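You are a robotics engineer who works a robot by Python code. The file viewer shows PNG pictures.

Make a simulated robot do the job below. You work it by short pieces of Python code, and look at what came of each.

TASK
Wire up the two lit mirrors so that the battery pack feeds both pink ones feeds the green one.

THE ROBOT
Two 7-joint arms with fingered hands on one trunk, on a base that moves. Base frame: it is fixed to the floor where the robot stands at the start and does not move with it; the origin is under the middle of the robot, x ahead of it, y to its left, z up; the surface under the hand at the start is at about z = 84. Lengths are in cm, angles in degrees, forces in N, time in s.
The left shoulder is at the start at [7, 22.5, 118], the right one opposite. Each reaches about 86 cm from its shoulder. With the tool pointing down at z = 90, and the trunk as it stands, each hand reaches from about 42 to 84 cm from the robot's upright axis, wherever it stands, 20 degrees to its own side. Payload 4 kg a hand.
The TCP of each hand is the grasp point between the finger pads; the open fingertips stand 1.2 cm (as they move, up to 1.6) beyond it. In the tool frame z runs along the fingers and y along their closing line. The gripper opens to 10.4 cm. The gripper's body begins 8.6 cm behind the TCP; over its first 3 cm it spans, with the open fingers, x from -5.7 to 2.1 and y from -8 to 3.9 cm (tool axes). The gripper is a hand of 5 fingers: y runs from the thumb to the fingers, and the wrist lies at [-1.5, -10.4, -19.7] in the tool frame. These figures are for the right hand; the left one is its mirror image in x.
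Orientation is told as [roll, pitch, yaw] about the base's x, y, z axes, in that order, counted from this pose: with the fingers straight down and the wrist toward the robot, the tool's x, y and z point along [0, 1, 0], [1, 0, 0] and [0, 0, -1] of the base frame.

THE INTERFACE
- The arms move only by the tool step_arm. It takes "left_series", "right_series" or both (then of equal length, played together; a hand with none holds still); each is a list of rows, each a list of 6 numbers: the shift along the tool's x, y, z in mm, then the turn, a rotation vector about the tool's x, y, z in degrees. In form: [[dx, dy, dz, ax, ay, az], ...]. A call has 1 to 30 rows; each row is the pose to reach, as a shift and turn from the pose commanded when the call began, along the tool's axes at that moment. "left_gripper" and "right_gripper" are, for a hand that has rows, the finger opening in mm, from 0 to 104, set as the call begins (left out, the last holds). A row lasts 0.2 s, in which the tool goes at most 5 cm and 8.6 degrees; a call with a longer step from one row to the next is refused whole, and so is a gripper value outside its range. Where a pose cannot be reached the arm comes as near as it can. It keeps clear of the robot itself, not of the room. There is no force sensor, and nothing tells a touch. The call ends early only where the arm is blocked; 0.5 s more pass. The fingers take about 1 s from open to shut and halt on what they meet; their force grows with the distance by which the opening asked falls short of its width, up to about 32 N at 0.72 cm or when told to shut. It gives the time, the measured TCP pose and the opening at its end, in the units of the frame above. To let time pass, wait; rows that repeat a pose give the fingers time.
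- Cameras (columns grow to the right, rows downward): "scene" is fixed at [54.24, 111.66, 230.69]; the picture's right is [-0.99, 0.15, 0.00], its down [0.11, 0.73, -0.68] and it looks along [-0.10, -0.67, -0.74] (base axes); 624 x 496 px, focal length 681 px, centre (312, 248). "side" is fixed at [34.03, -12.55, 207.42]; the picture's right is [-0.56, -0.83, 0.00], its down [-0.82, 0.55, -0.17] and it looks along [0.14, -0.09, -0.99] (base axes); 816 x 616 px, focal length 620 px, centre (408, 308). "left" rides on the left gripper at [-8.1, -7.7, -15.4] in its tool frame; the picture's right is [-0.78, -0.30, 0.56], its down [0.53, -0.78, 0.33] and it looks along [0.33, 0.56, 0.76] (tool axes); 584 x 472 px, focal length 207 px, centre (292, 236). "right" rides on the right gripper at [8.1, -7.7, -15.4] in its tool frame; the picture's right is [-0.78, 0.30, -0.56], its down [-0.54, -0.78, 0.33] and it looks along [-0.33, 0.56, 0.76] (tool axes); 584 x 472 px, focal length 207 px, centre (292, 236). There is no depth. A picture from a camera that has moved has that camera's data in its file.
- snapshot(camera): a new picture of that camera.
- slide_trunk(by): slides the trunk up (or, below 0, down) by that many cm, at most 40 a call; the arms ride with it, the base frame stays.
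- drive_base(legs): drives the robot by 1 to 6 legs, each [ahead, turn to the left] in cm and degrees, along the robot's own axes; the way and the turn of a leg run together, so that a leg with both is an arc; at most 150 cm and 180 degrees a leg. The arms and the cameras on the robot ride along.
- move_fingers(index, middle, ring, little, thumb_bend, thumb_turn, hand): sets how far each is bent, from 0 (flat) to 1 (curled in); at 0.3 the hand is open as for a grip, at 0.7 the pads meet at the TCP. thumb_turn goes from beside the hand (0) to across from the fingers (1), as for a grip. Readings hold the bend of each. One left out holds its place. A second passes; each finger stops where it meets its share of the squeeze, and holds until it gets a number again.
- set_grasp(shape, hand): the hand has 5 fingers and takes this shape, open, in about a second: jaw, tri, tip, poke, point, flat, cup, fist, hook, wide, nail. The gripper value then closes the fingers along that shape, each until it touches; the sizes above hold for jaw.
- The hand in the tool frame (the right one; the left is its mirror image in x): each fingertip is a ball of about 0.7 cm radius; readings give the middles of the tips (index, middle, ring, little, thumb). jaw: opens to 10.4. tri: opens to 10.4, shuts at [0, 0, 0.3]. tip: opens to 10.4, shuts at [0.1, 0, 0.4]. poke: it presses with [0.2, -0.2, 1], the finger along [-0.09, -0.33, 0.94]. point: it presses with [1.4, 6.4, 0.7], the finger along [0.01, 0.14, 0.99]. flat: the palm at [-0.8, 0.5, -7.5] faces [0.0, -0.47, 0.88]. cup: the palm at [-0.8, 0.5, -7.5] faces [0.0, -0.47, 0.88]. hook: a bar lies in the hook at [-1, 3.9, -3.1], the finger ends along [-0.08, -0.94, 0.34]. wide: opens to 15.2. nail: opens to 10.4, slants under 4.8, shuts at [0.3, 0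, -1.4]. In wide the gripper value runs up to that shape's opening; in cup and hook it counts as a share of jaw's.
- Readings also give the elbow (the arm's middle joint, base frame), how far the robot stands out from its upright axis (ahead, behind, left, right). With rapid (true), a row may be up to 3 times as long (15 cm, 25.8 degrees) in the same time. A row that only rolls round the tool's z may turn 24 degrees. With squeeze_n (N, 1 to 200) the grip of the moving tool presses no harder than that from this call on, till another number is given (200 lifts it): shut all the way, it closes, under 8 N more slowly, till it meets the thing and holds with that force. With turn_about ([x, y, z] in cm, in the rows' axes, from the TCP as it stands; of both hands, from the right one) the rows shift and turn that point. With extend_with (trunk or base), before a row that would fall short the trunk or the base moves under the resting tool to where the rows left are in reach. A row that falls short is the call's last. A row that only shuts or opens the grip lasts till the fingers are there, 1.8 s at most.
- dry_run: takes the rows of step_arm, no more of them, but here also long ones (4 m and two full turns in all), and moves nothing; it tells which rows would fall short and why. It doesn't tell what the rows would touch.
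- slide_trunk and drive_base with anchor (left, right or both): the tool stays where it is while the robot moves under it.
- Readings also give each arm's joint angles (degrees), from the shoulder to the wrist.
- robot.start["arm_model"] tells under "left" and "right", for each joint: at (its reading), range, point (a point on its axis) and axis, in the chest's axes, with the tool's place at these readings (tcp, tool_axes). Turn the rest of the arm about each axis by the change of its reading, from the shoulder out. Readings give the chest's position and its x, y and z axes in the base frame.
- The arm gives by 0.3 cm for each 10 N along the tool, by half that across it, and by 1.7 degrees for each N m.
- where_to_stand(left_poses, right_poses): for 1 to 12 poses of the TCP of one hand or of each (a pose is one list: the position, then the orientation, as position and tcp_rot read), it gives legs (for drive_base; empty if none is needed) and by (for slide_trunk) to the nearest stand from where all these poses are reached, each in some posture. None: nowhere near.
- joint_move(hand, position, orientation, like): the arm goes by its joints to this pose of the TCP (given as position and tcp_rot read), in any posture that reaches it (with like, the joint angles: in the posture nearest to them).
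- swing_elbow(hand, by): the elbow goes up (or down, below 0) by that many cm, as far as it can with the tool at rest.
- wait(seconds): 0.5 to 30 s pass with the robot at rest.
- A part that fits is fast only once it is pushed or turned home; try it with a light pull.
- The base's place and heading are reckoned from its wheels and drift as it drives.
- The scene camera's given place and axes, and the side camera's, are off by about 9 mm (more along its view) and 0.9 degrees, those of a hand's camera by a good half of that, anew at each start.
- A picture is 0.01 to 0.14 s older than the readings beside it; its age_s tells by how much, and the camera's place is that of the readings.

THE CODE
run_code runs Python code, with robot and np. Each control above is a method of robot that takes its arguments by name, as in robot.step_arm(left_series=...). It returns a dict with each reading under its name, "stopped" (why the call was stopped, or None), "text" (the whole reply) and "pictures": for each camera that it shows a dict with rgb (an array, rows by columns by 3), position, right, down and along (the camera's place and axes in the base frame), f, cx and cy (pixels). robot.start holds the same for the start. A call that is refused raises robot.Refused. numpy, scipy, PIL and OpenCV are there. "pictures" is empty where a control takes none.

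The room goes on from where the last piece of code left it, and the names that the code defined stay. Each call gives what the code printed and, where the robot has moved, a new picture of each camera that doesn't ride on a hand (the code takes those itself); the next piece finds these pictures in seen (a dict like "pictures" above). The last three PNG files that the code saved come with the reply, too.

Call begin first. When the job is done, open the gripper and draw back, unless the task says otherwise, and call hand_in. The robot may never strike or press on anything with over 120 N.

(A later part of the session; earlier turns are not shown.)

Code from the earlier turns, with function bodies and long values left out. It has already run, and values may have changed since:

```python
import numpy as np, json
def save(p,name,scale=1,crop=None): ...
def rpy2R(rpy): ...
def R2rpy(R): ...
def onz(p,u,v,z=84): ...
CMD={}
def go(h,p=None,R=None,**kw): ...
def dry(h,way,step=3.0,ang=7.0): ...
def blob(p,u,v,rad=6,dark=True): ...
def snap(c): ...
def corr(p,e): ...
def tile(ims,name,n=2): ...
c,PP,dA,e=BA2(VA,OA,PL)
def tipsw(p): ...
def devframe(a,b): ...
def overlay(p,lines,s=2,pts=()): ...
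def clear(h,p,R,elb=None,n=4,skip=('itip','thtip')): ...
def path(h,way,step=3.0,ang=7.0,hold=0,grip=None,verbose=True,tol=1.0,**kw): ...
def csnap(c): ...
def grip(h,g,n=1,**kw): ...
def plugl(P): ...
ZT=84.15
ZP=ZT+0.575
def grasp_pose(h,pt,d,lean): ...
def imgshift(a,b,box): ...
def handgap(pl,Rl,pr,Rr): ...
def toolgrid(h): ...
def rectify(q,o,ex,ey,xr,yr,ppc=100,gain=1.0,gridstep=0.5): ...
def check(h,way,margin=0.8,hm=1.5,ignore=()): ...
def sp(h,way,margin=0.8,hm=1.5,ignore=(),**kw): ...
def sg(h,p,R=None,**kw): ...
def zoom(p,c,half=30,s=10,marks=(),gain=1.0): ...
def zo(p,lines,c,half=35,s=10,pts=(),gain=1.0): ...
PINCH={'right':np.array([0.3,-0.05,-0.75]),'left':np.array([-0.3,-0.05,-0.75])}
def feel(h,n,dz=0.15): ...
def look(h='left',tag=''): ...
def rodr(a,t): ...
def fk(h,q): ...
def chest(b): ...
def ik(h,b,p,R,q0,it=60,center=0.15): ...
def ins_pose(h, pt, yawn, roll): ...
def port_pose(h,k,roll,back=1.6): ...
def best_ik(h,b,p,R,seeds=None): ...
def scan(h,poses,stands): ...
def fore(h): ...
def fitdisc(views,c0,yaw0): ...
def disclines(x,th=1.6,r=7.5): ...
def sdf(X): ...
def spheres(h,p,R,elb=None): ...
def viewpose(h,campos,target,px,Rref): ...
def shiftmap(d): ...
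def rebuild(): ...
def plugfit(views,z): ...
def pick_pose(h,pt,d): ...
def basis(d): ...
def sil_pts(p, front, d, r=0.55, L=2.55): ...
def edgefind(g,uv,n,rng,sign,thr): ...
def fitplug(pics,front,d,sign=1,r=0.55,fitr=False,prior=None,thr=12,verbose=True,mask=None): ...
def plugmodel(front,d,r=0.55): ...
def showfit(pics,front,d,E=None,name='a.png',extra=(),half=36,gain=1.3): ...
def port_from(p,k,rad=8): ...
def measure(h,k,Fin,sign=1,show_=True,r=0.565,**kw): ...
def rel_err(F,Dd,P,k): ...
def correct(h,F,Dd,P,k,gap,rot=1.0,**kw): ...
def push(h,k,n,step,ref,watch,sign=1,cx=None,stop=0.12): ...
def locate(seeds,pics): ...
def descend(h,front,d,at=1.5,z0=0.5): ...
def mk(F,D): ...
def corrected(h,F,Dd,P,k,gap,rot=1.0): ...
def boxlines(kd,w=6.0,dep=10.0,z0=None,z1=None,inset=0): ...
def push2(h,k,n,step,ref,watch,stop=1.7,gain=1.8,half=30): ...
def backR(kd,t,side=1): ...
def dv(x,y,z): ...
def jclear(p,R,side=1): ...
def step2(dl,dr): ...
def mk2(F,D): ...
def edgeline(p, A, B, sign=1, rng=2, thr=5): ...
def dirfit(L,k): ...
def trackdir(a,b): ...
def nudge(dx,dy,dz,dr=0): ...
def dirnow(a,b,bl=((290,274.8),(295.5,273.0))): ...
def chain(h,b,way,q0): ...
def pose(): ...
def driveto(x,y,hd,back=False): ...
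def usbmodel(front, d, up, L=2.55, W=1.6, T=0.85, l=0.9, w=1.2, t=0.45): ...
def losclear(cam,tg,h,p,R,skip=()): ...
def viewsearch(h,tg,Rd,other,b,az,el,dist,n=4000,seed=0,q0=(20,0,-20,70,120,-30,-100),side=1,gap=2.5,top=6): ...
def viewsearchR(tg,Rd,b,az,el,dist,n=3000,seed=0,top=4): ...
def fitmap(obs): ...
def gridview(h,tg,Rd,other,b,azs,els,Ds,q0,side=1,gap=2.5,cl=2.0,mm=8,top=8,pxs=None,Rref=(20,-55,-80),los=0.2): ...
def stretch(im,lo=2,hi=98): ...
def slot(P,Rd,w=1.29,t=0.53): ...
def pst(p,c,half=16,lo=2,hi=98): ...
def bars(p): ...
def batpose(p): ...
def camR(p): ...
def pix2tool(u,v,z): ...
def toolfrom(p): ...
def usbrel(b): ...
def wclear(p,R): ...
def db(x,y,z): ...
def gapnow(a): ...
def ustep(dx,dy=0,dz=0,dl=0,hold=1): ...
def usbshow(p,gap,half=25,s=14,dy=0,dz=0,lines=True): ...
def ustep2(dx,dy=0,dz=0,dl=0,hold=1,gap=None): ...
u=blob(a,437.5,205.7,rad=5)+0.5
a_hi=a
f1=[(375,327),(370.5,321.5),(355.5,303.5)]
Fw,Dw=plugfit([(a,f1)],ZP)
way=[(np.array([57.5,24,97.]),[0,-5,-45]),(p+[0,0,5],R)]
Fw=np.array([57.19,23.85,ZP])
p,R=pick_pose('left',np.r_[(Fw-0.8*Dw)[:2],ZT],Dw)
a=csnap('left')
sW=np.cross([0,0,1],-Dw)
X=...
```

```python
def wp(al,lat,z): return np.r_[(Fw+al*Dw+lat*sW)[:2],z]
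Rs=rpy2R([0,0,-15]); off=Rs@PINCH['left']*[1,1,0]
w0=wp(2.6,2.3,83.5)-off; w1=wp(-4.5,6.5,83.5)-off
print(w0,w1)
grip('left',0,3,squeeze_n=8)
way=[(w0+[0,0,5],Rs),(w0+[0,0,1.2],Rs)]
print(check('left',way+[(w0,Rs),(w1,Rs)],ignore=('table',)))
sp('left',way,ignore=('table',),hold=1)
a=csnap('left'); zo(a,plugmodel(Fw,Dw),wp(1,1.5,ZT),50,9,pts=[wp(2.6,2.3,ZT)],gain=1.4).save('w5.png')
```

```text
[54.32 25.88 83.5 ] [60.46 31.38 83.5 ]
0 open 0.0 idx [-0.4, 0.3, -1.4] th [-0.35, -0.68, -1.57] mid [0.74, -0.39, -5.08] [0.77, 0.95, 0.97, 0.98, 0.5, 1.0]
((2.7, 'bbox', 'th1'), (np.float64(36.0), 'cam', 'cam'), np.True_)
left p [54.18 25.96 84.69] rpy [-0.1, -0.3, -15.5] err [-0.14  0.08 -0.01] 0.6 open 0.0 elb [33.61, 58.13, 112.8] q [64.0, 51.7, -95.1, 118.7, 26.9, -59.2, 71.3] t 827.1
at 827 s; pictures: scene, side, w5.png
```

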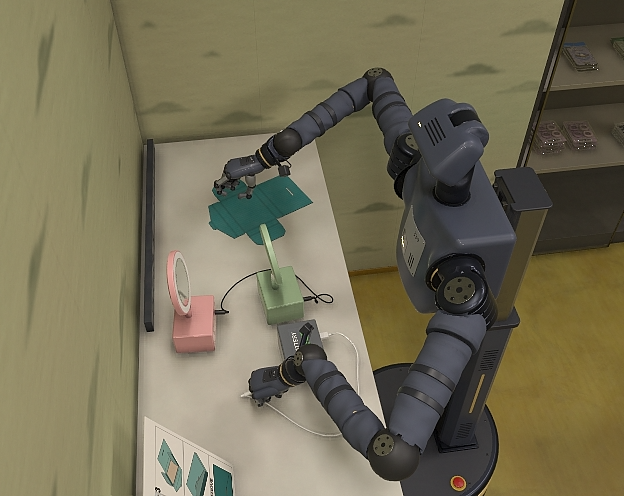

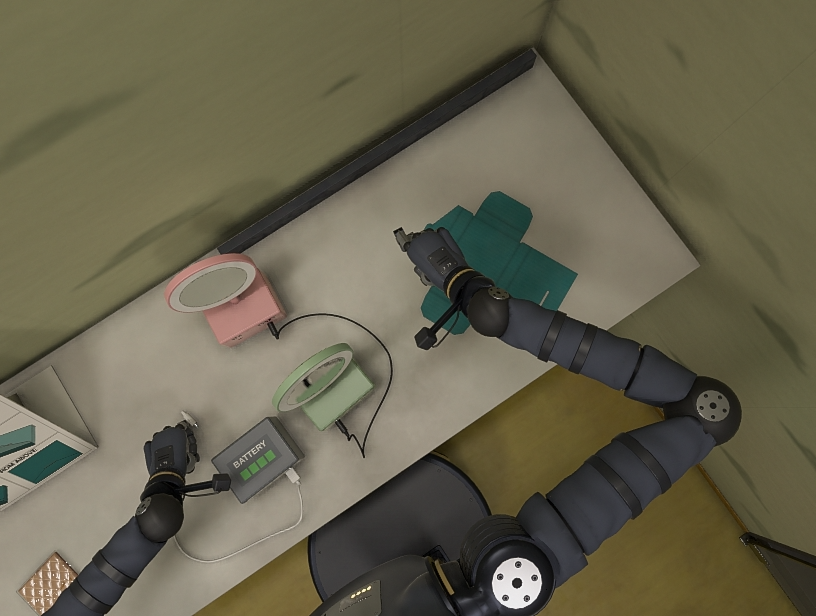

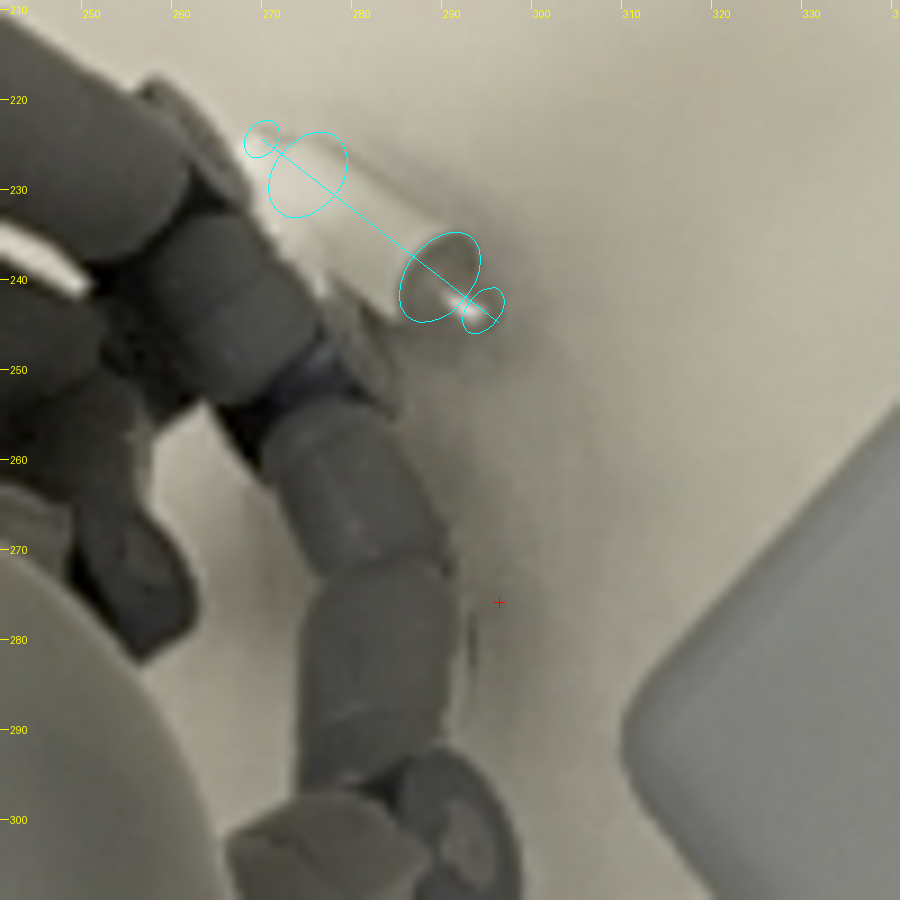

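```python
go('left',w0+[0,0,0.0],step=0.6,hold=1)
go('left',(w0+w1)/2,step=0.7)
a1=csnap('left')
go('left',w1,step=0.7,hold=1)
a2=csnap('left')
go('left',w1+[-1,-0.8,5],step=1.5,hold=1)
a=csnap('left')
tile([zoom(x,(300,270),70,4,gain=1.4) for x in (a1,a2,a)],'w6.png',3)
```

```text
left p [54.3  25.91 83.52] rpy [-0.1, -0.1, -14.8] err [-0.02  0.03  0.02] 0.2 open 0.0 elb [33.65, 58.0, 112.2] q [62.4, 51.1, -95.1, 117.4, 25.1, -58.6, 72.2] t 828.1
left p [57.41 28.81 83.46] rpy [-0.1, -0.1, -14.8] err [ 0.02  0.18 -0.04] 0.2 open 0.0 elb [33.4, 58.49, 113.41] q [66.0, 53.1, -96.6, 112.0, 30.1, -52.1, 67.5] t 829.6
left p [60.32 31.35 83.51] rpy [0.0, -0.1, -14.8] err [-0.14 -0.03  0.01] 0.2 open 0.0 elb [33.5, 59.01, 113.86] q [67.7, 54.0, -96.5, 105.8, 35.6, -46.6, 61.0] t 831.5
left p [59.4  30.74 88.62] rpy [-0.1, -0.2, -14.8] err [-0.06  0.16  0.12] 0.3 open 0.0 elb [32.96, 59.68, 116.17] q [71.9, 56.4, -94.0, 112.8, 40.5, -53.1, 59.6] t 832.9
at 833 s; pictures: scene, side, w6.png
```

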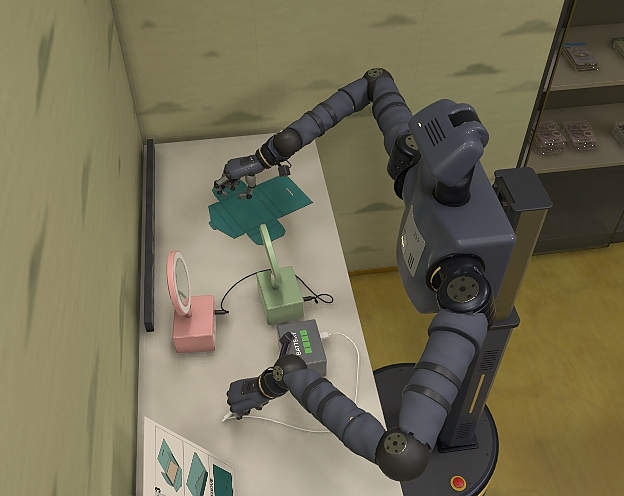

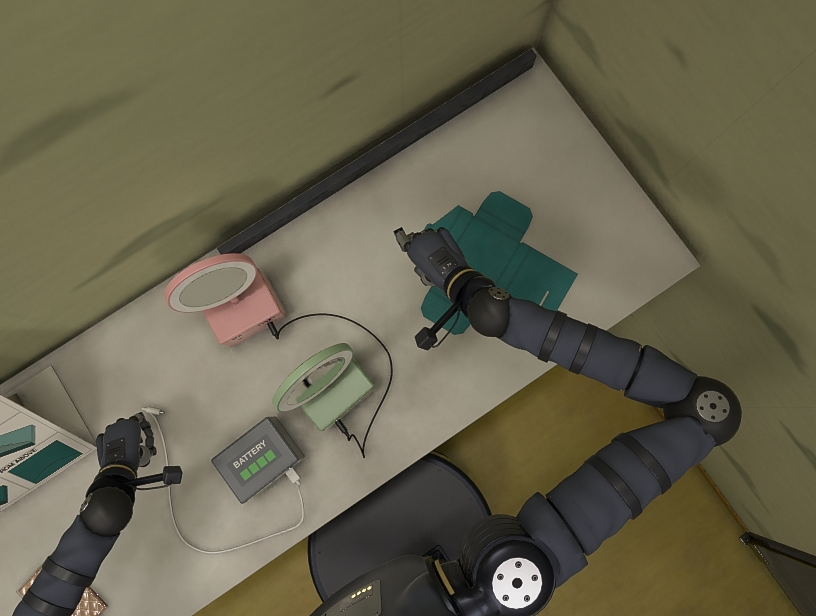

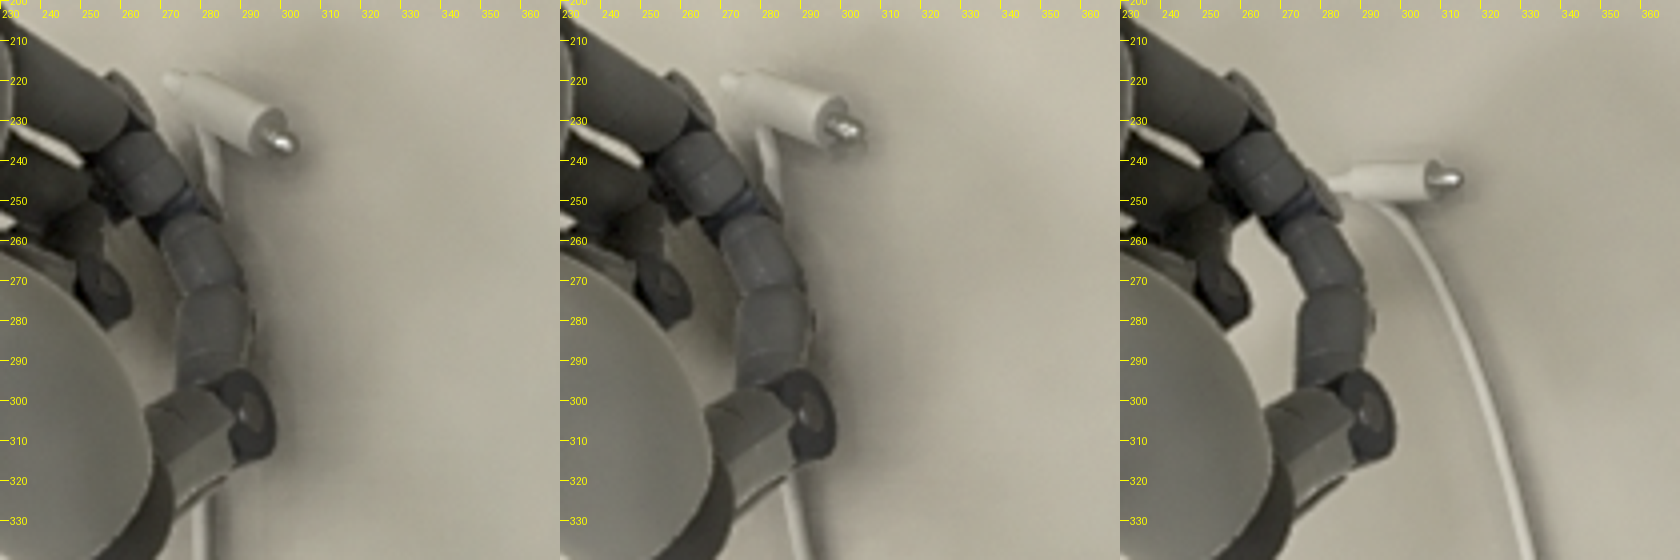

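```python
s=snap('side')
tile([zoom(a,(298,250),25,14,gain=1.0),zoom(s,(152,412),25,14)],'w7.png',2)
X0=onz(a,308.5,244.7,ZP); X1=onz(a,288.5,245.5,ZP); X2=onz(a,315.5,244.5,ZP); print(X0,X1,X2)
```

```text
[62.94 28.09 84.73] [64.94 30.04 84.73] [62.3  27.48 84.73]
at 833 s; pictures: w7.png
```

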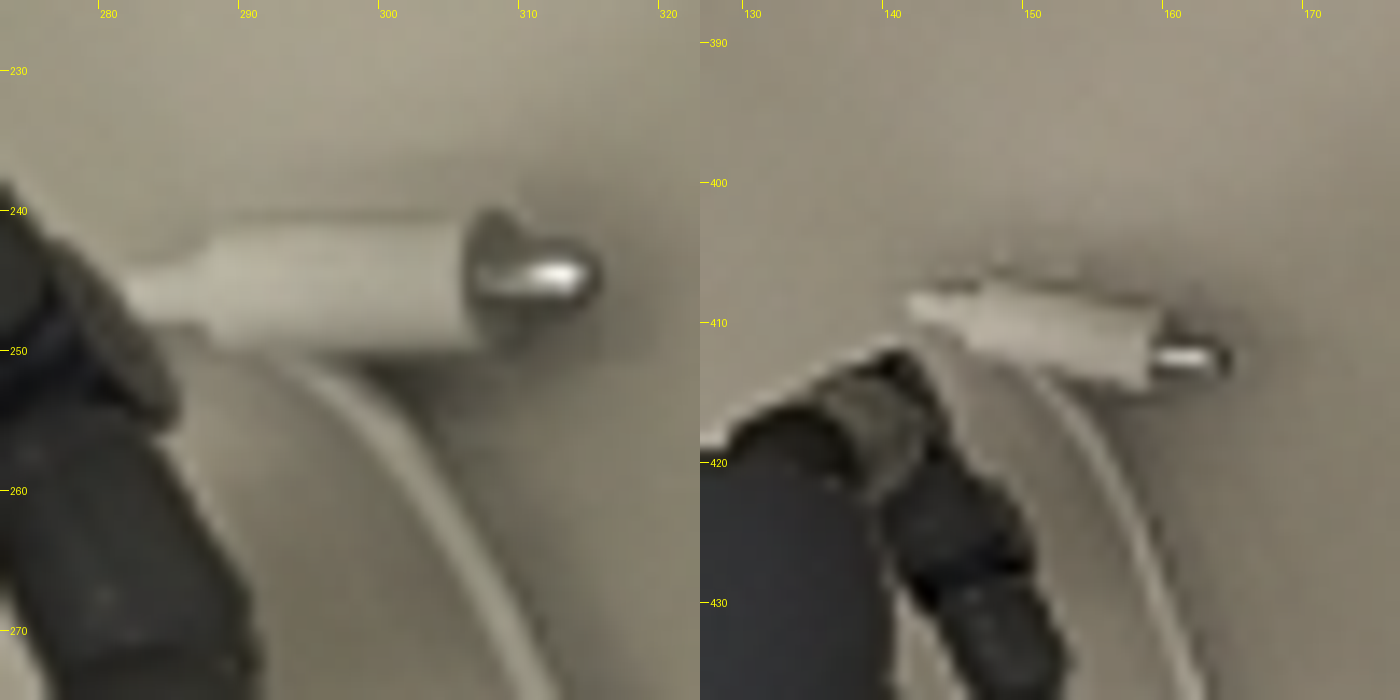

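```python
Fw=X0.copy(); Dw=(X2-X1)/np.linalg.norm(X2-X1); sW=np.cross([0,0,1],-Dw); print(np.degrees(np.arctan2(Dw[1],Dw[0])))
rectify(a,Fw*[1,1,0]+[0,0,ZT+0.2],Dw,sW,(-5,5),(-3,7),70).save('w8.png')
for uv in [(293,251),(299,254),(303,259),(307,266),(311,275),(320,300)]:
    X=onz(a,*uv,ZT+0.17); print(uv,X.round(1),'along',round((X-Fw)@Dw,2),'lat',round((X-Fw)@sW,2))
```

```text
-135.94794986724085
(293, 251) [64.2 30.1 84.3] along -2.3 lat 0.58
(299, 254) [63.3 29.7 84.3] along -1.38 lat 0.96
(303, 259) [62.4 29.7 84.3] along -0.73 lat 1.55
(307, 266) [61.4 29.8 84.3] along -0.09 lat 2.34
(311, 275) [60.2 30.1 84.3] along 0.56 lat 3.3
(320, 300) [57.6 30.9 84.3] along 1.94 lat 5.73
at 833 s; pictures: w8.png
```

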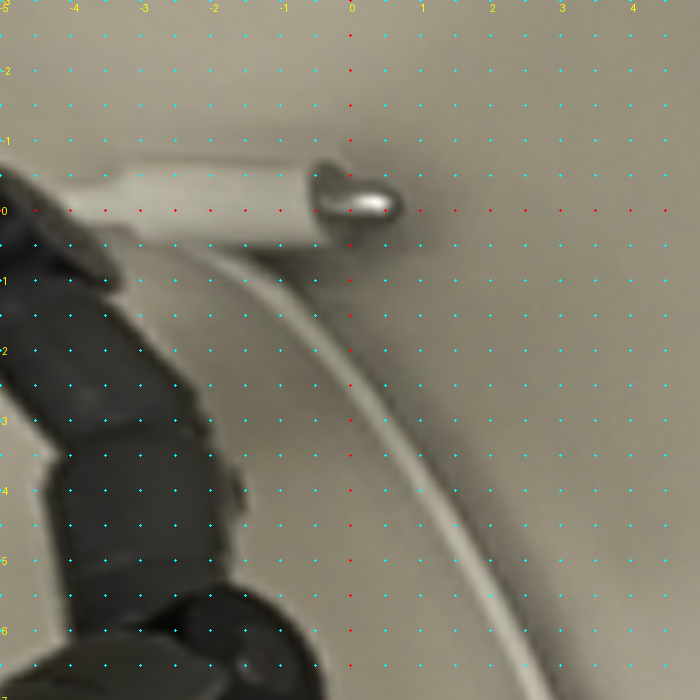

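```python
grip('left',17,3,squeeze_n=8)
p,R=pick_pose('left',wp(0.6,0,ZT),Dw); print(p,R2rpy(R),clear('left',p,R))
sp('left',[(p+[0,0,4],R),(p+[0,0,1.6],R)],ignore=('table',),hold=2); print(fore('left'))
a=csnap('left')
zo(a,plugmodel(Fw,Dw),Fw,40,11,gain=1.4).save('w9.png')
```

```text
17 open 1.76 idx [-0.32, 1.6, -1.3] th [-0.2, -1.75, -1.48] mid [0.89, -0.37, -4.82] [0.72, 0.93, 0.95, 0.96, 0.5, 1.0]
[62.76 27.85 83.4 ] [  0.     0.   -45.95] [(1.2, 'table', 'i2'), (2.7, 'sign', 'wrist'), (7.7, 'bbox', 'cam'), (10.6, 'wall', 'l')]
left p [62.68 28.03 84.97] rpy [0.1, 0.2, -45.8] err [-0.08  0.18 -0.03] 0.3 open 1.76 elb [36.42, 57.0, 116.5] q [75.2, 48.9, -101.3, 93.6, 74.0, -31.7, 6.3] t 836.3
[(2.6, 'sign'), (16.7, 'table')]
at 836 s; pictures: scene, side, w9.png
```

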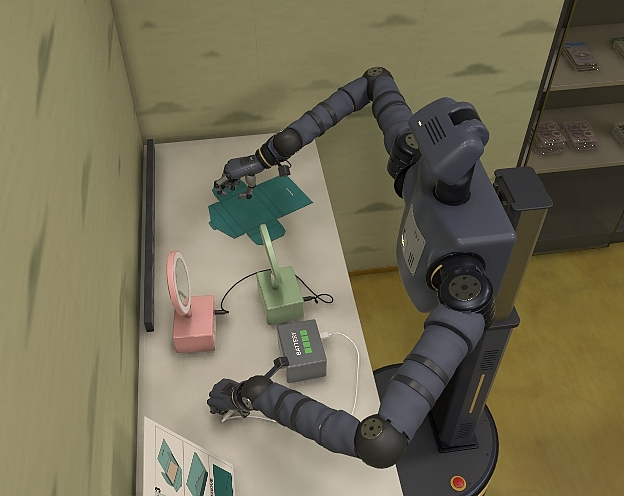

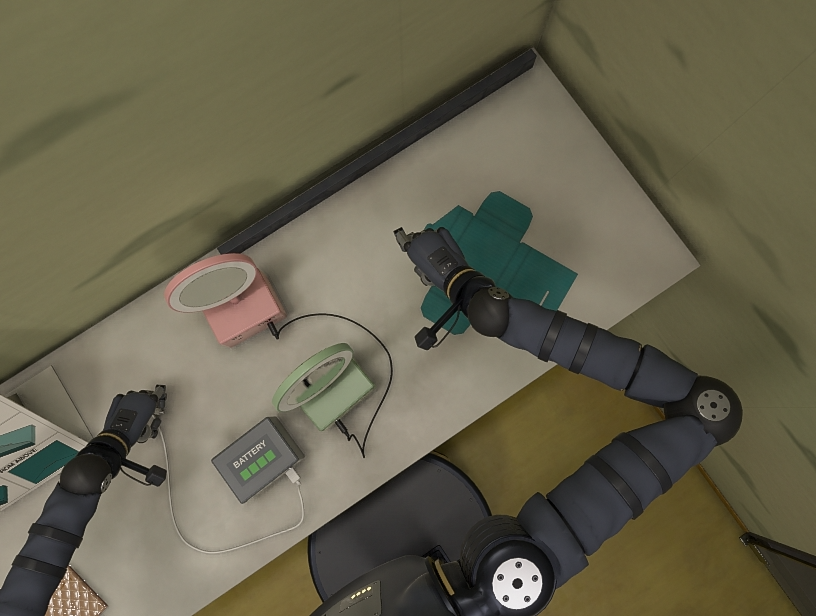

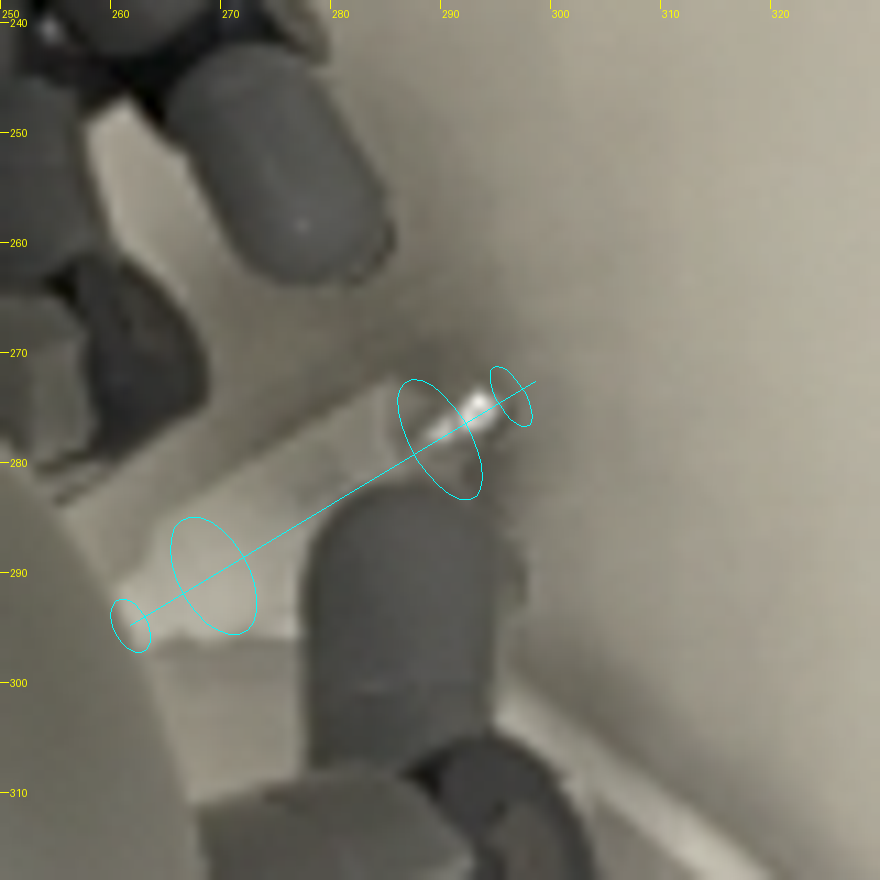

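```python
ims=[]
p=p+np.r_[(-0.08*Dw-0.05*sW)[:2],0]
go('left',p+[0,0,0.08],R,step=0.6,hold=1); look()
grip('left',0,4,squeeze_n=5); look()
piv=wp(-3.3,0,p[2]); p1=CMD['left'][0]+[0,0,0.25]; R1=CMD['left'][1]
def swing(t,dy=0): 
    Q=rodr([0,0,1],np.radians(t)); return piv+Q@(p1-piv)+[0,dy,0],Q@R1
path('left',[(p1,R1),swing(15,-0.5),swing(30,-1.2)],step=0.8,ang=5); look()
path('left',[swing(45,-2.2),swing(55,-3.5)],step=0.8,ang=5); q=look()
tile(ims,'w10.png',4)
```

```text
left p [62.82 27.98 83.6 ] rpy [0.1, 0.3, -45.7] err [-0.04  0.11  0.12] 0.4 open 1.76 elb [36.35, 56.92, 115.69] q [73.7, 48.0, -101.5, 92.0, 73.3, -30.4, 6.0] t 837.2
 1.76 [-0.32, 1.6, -1.3] [-0.2, -1.75, -1.48] [0.72, 0.93, 0.95, 0.96, 0.5, 1.0]
0 open 0.0 idx [-0.46, 0.43, -1.26] th [-0.32, -1.04, -1.45] mid [0.86, -0.37, -5.4] [0.76, 0.98, 1.0, 1.0, 0.5, 1.0]
 0.0 [-0.46, 0.43, -1.26] [-0.32, -1.04, -1.45] [0.76, 0.98, 1.0, 1.0, 0.5, 1.0]
left p [64.35 25.78 83.76] rpy [0.2, 0.0, -16.2] err [-0.1   0.01  0.03] 0.3 open 0.0 elb [37.47, 54.49, 112.83] q [67.4, 42.9, -93.0, 96.7, 38.7, -49.7, 57.8] t 841.0
 0.0 [-0.46, 0.43, -1.26] [-0.32, -1.04, -1.45] [0.76, 1.0, 1.0, 1.0, 0.5, 1.0]
left p [65.91 23.6  83.72] rpy [0.2, 0.0, 9.0] err [-0.06  0.17 -0.01] 0.2 open 0.0 elb [40.14, 49.58, 110.5] q [66.0, 32.7, -90.3, 92.6, 31.2, -70.1, 83.1] t 842.6
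 0.0 [-0.46, 0.43, -1.26] [-0.32, -1.04, -1.45] [0.76, 1.0, 1.0, 1.0, 0.5, 1.0]
at 843 s; pictures: scene, side, w10.png
```

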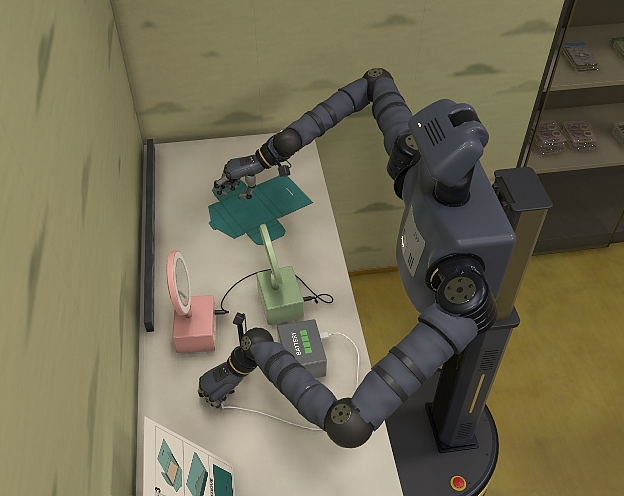

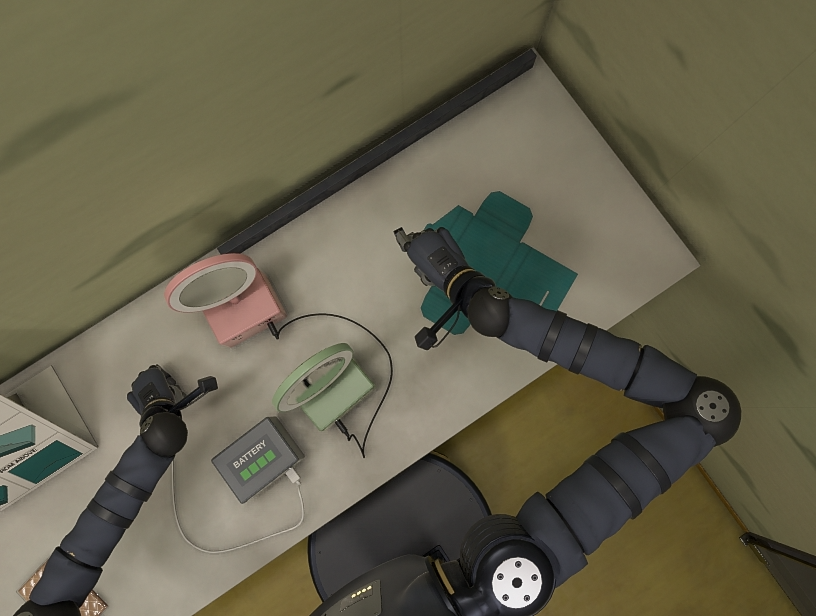

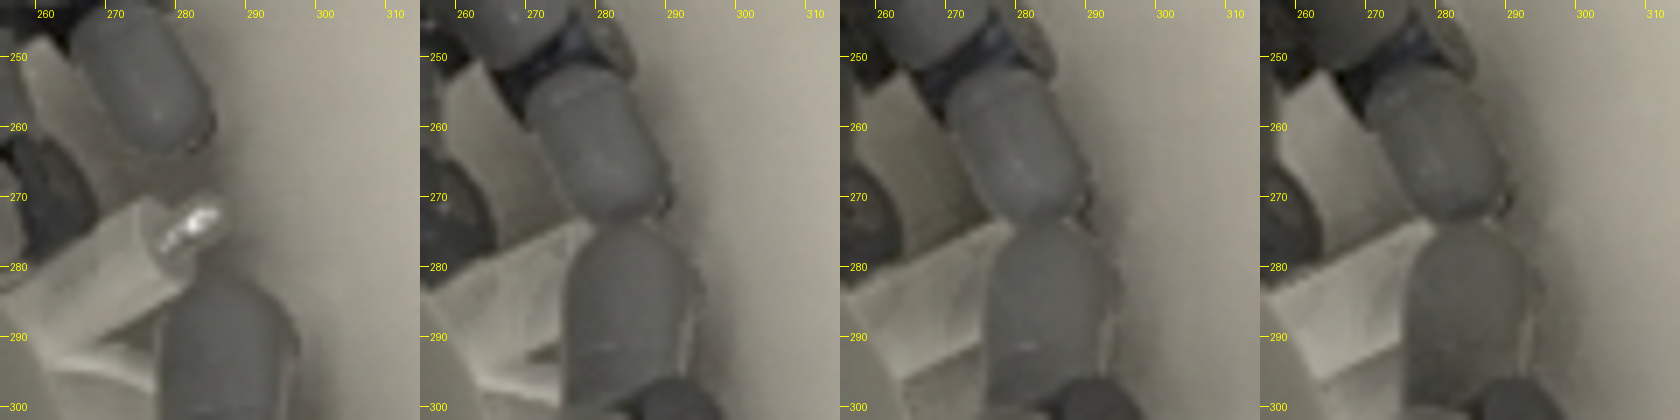

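```python
ims=[]
go('left',CMD['left'][0]-[0,0,0.25],step=0.3,hold=1,verbose=False)
grip('left',20,5,squeeze_n=8); q0=look()
go('left',CMD['left'][0]+[0,0,1.6],step=0.8,hold=1,verbose=False); q1=look()
go('left',CMD['left'][0]+[0,1.5,2.5],step=1.2,hold=1); a=csnap('left')
tile(ims+[zoom(a,(300,280),42,5,gain=1.3)],'w11.png',3); save(a,'ua.png')
```

```text
20 open 1.99 idx [-0.33, 1.66, -1.39] th [-0.24, -1.78, -1.52] mid [0.81, -0.44, -4.82] [0.72, 0.93, 0.95, 0.96, 0.5, 1.0]
 1.99 [-0.33, 1.66, -1.39] [-0.24, -1.78, -1.52] [0.72, 0.93, 0.95, 0.96, 0.5, 1.0]
 1.99 [-0.33, 1.66, -1.39] [-0.24, -1.78, -1.52] [0.72, 0.93, 0.95, 0.96, 0.5, 1.0]
left p [65.91 25.13 87.67] rpy [0.3, 0.0, 8.9] err [-0.06  0.2   0.09] 0.3 open 1.99 elb [39.57, 51.18, 112.49] q [68.8, 36.3, -87.8, 97.1, 34.8, -72.9, 80.1] t 847.4
at 847 s; pictures: scene, side, w11.png, ua.png
```

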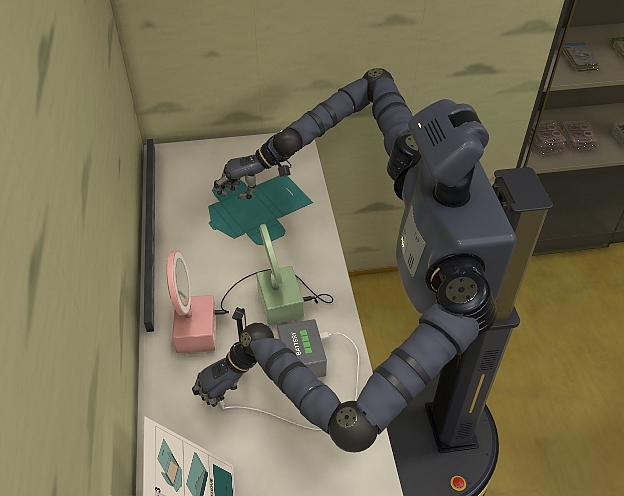

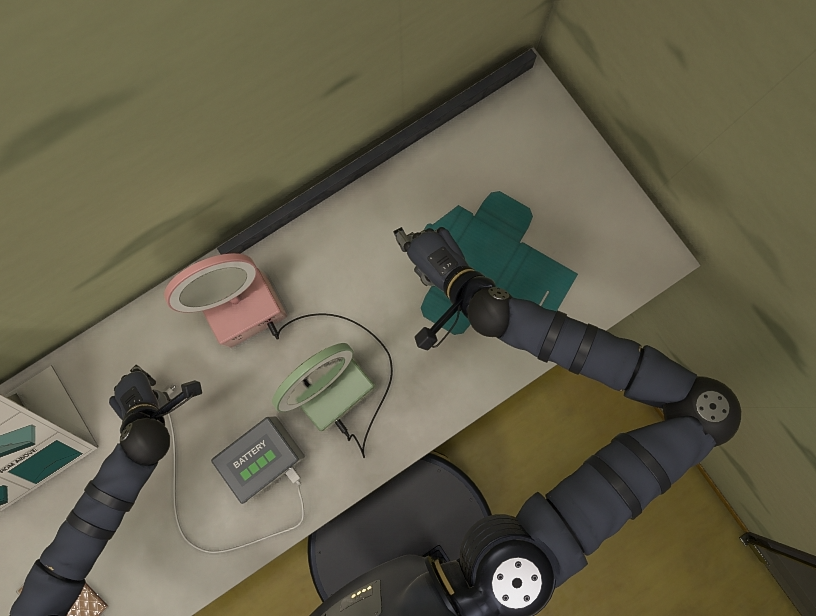

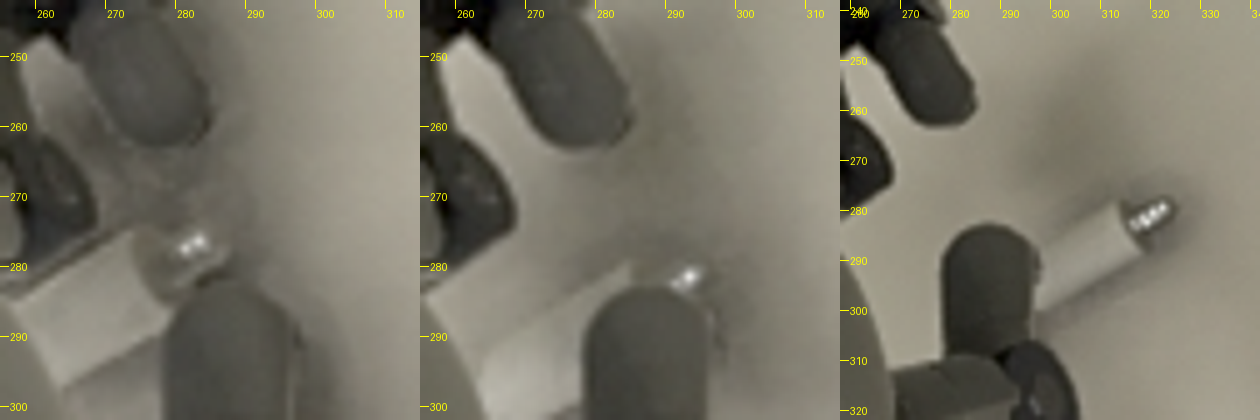

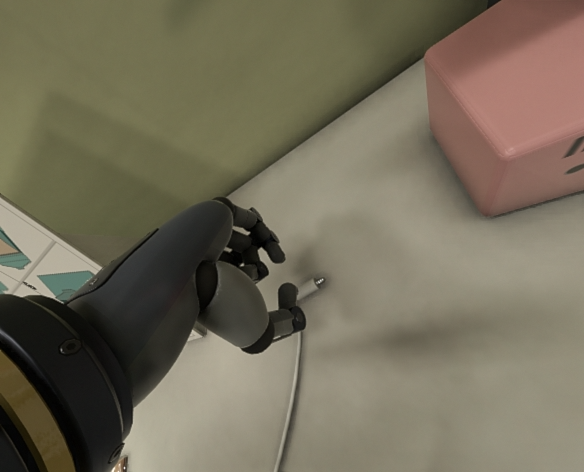

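```python
sg('left',CMD['left'][0]+[0,3.5,0.5],hold=1); a2=csnap('left')
X0=onz(a,316.3,283.3,ZP); print(X0)
Fw=X0; Dw=np.array([np.cos(np.radians(-83)),np.sin(np.radians(-83)),0]); sW=np.cross([0,0,1],-Dw)
tile([zo(a,plugmodel(Fw,Dw),Fw-Dw,30,11,gain=1.2),zo(a2,plugmodel(Fw,Dw),Fw-Dw,30,11,gain=1.2)],'w12.png',2)
rectify(a2,Fw*[1,1,0]+[0,0,ZT+0.2],Dw,sW,(-6,3),(-3,6),70).save('w13.png')
```

```text
left p [65.86 28.38 88.16] rpy [0.3, -0.1, 8.9] err [-0.11 -0.05  0.08] 0.4 open 1.99 elb [38.06, 53.69, 113.36] q [69.0, 41.3, -87.6, 98.7, 35.9, -70.3, 77.8] t 848.3
[65.53 24.24 84.73]
at 848 s; pictures: scene, side, w12.png, w13.png
```

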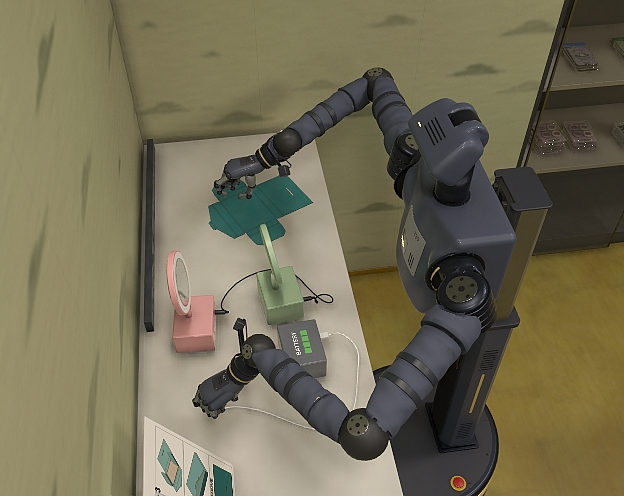

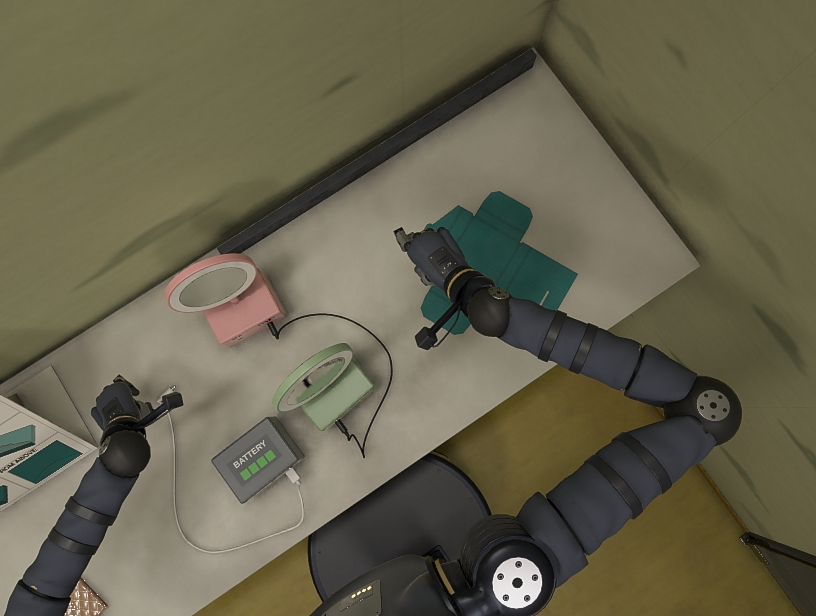

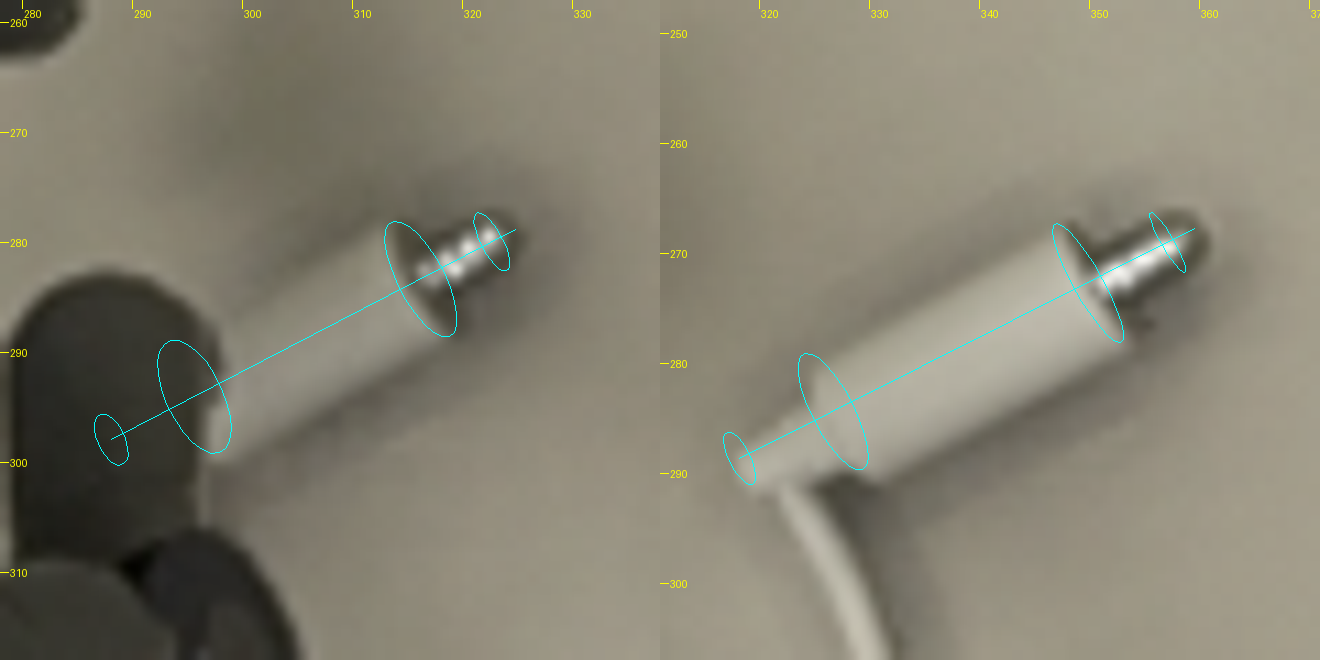

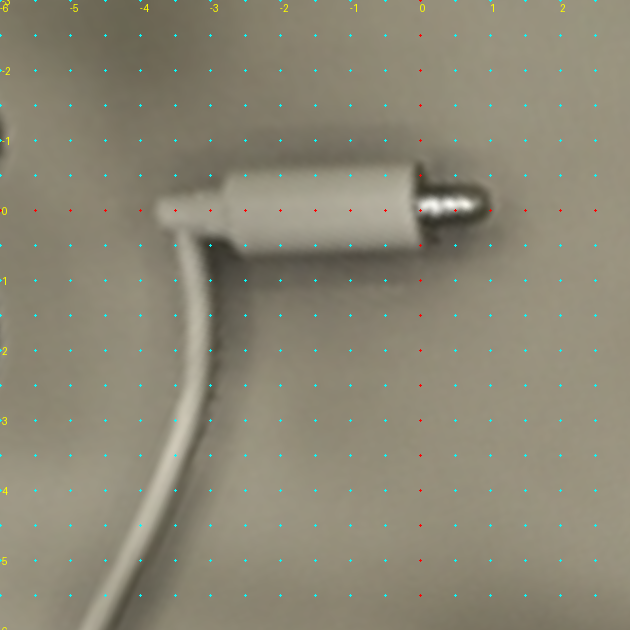

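```python
Dw=np.array([np.cos(np.radians(-84.5)),np.sin(np.radians(-84.5)),0]); Fw=Fw+np.array([-0.02,-0.03,0])
tile([zo(a,plugmodel(Fw,Dw),Fw-Dw,30,9,gain=1.2),zo(a2,plugmodel(Fw,Dw),Fw-Dw,30,9,gain=1.2)],'w12.png',2)
grip('left',22,2)
g=descend('left',Fw,Dw,at=1.6,z0=0.5)
ims=[]; q=look(); zo(q,plugmodel(Fw,Dw),Fw-Dw,32,12,gain=1.5).save('w14.png')
```

```text
22 open 2.14 idx [-0.23, 1.82, -1.27] th [-0.28, -1.92, -1.5] mid [0.81, -0.44, -4.82] [0.72, 0.93, 0.95, 0.96, 0.5, 1.0]
[65.38 26.11 83.4 ] [0.  0.  5.5]
left p [65.26 26.14 86.06] rpy [0.4, 0.1, 5.5] err [-0.12  0.03  0.16] 0.4 open 2.14 elb [38.62, 52.46, 111.89] q [66.8, 38.6, -88.6, 97.6, 33.5, -68.4, 77.7] t 849.8
left p [65.38 26.08 83.92] rpy [0.3, 0.1, 5.5] err [-0.08 -0.    0.13] 0.3 open 2.14 elb [38.56, 51.88, 111.24] q [65.7, 37.8, -90.2, 95.2, 31.9, -66.0, 78.8] t 850.9
 2.14 [-0.23, 1.82, -1.27] [-0.28, -1.92, -1.5] [0.72, 0.93, 0.95, 0.96, 0.5, 1.0]
at 851 s; pictures: scene, side, w12.png, w14.png
```

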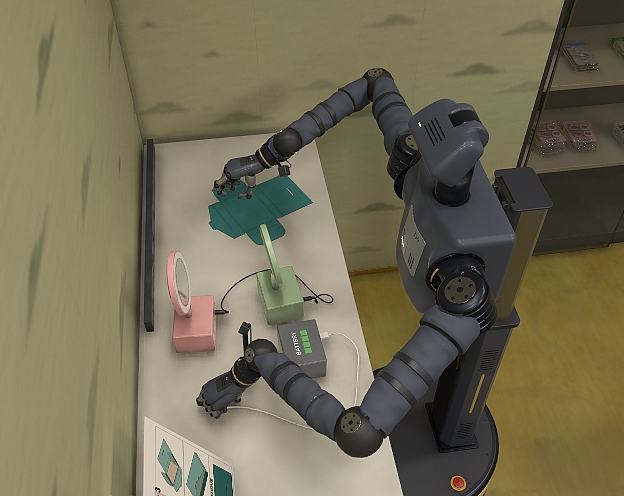

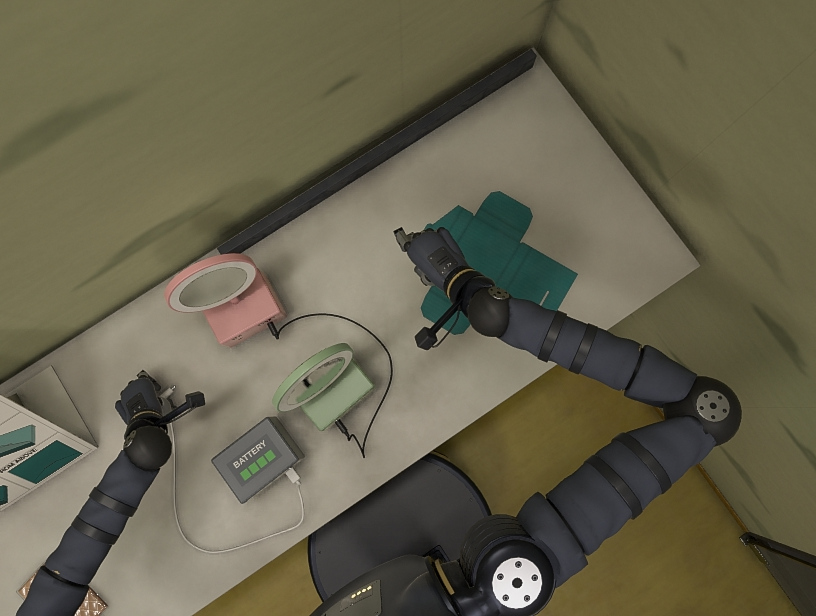

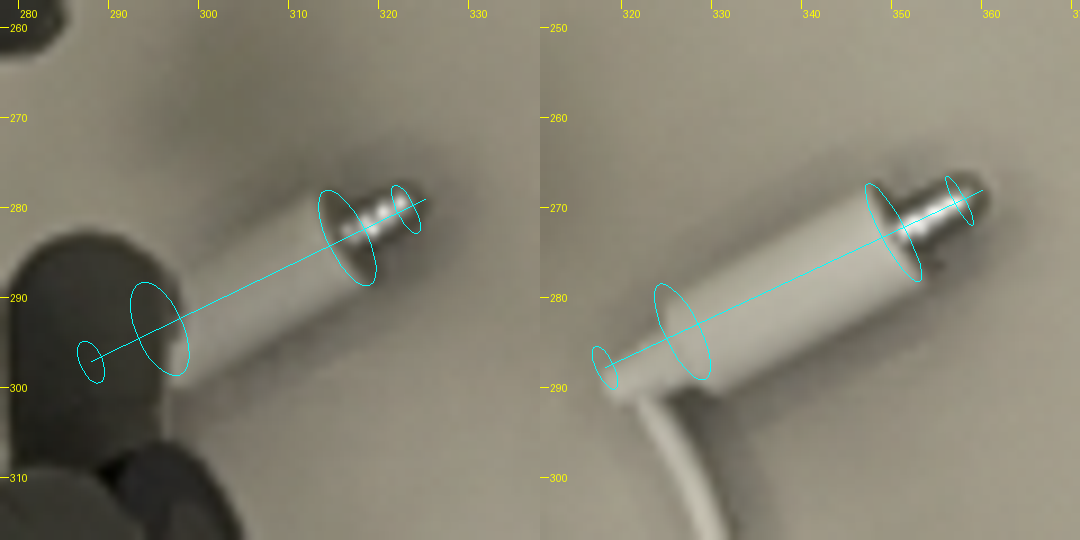

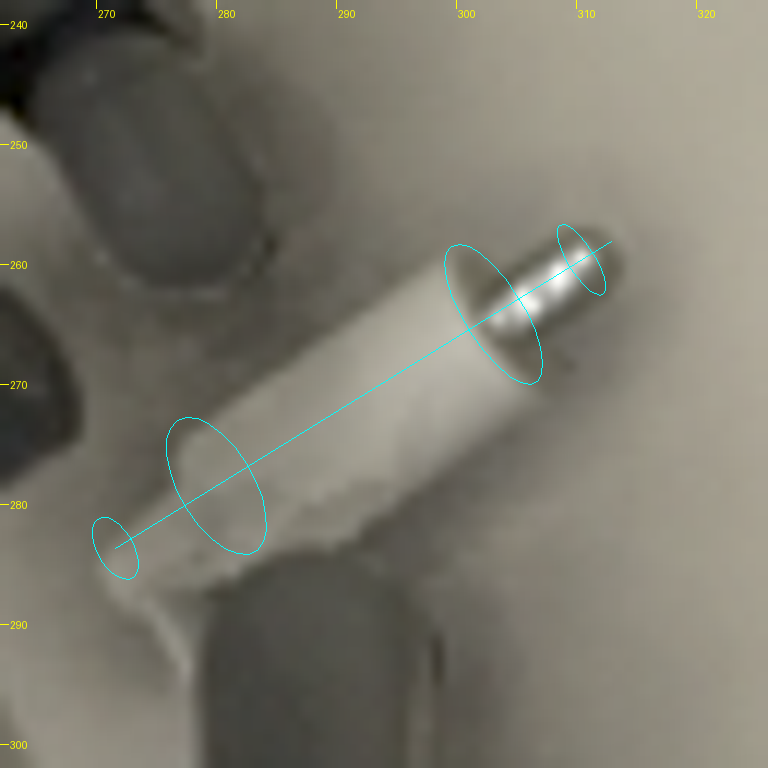

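```python
ims=[]
go('left',CMD['left'][0]+[-0.14,0,0],[0,0,8.7],verbose=False)
go('left',CMD['left'][0]+[0,0,-0.5],step=0.3,hold=1); look()
grip('left',0,5,squeeze_n=5); look()
go('left',CMD['left'][0]+[0,0,2.4],step=0.8,hold=1); look()
grip('left',0,2,squeeze_n=8); q=look()
tile(ims,'w15.png',4)
```

```text
left p [65.26 26.07 83.3 ] rpy [0.2, -0.3, 8.5] err [-0.06 -0.01  0.01] 0.4 open 2.14 elb [38.62, 51.69, 110.91] q [64.5, 37.0, -89.8, 95.0, 29.9, -67.9, 82.1] t 852.6
 2.14 [-0.39, 1.79, -1.36] [-0.28, -1.92, -1.5] [0.72, 0.93, 0.95, 0.96, 0.5, 1.0]
0 open 0.74 idx [-0.39, 0.87, -1.4] th [-0.26, -1.3, -1.48] mid [0.85, -0.3, -5.5] [0.75, 0.98, 1.0, 1.0, 0.5, 1.0]
 0.74 [-0.39, 0.87, -1.4] [-0.26, -1.3, -1.48] [0.75, 0.98, 1.0, 1.0, 0.5, 1.0]
left p [65.14 26.31 85.63] rpy [0.3, 0.0, 8.5] err [-0.18  0.23 -0.06] 0.4 open 0.7 elb [39.09, 51.99, 111.61] q [66.3, 38.1, -88.4, 97.5, 32.5, -70.5, 80.5] t 855.3
 0.7 [-0.39, 0.87, -1.4] [-0.24, -1.33, -1.53] [0.75, 0.99, 1.0, 1.0, 0.5, 1.0]
0 open 0.65 idx [-0.39, 0.87, -1.4] th [-0.35, -1.27, -1.64] mid [0.79, -0.2, -5.74] [0.75, 1.0, 1.0, 1.0, 0.5, 1.0]
 0.65 [-0.39, 0.87, -1.4] [-0.35, -1.27, -1.64] [0.75, 1.0, 1.0, 1.0, 0.5, 1.0]
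at 856 s; pictures: scene, side, w15.png
```

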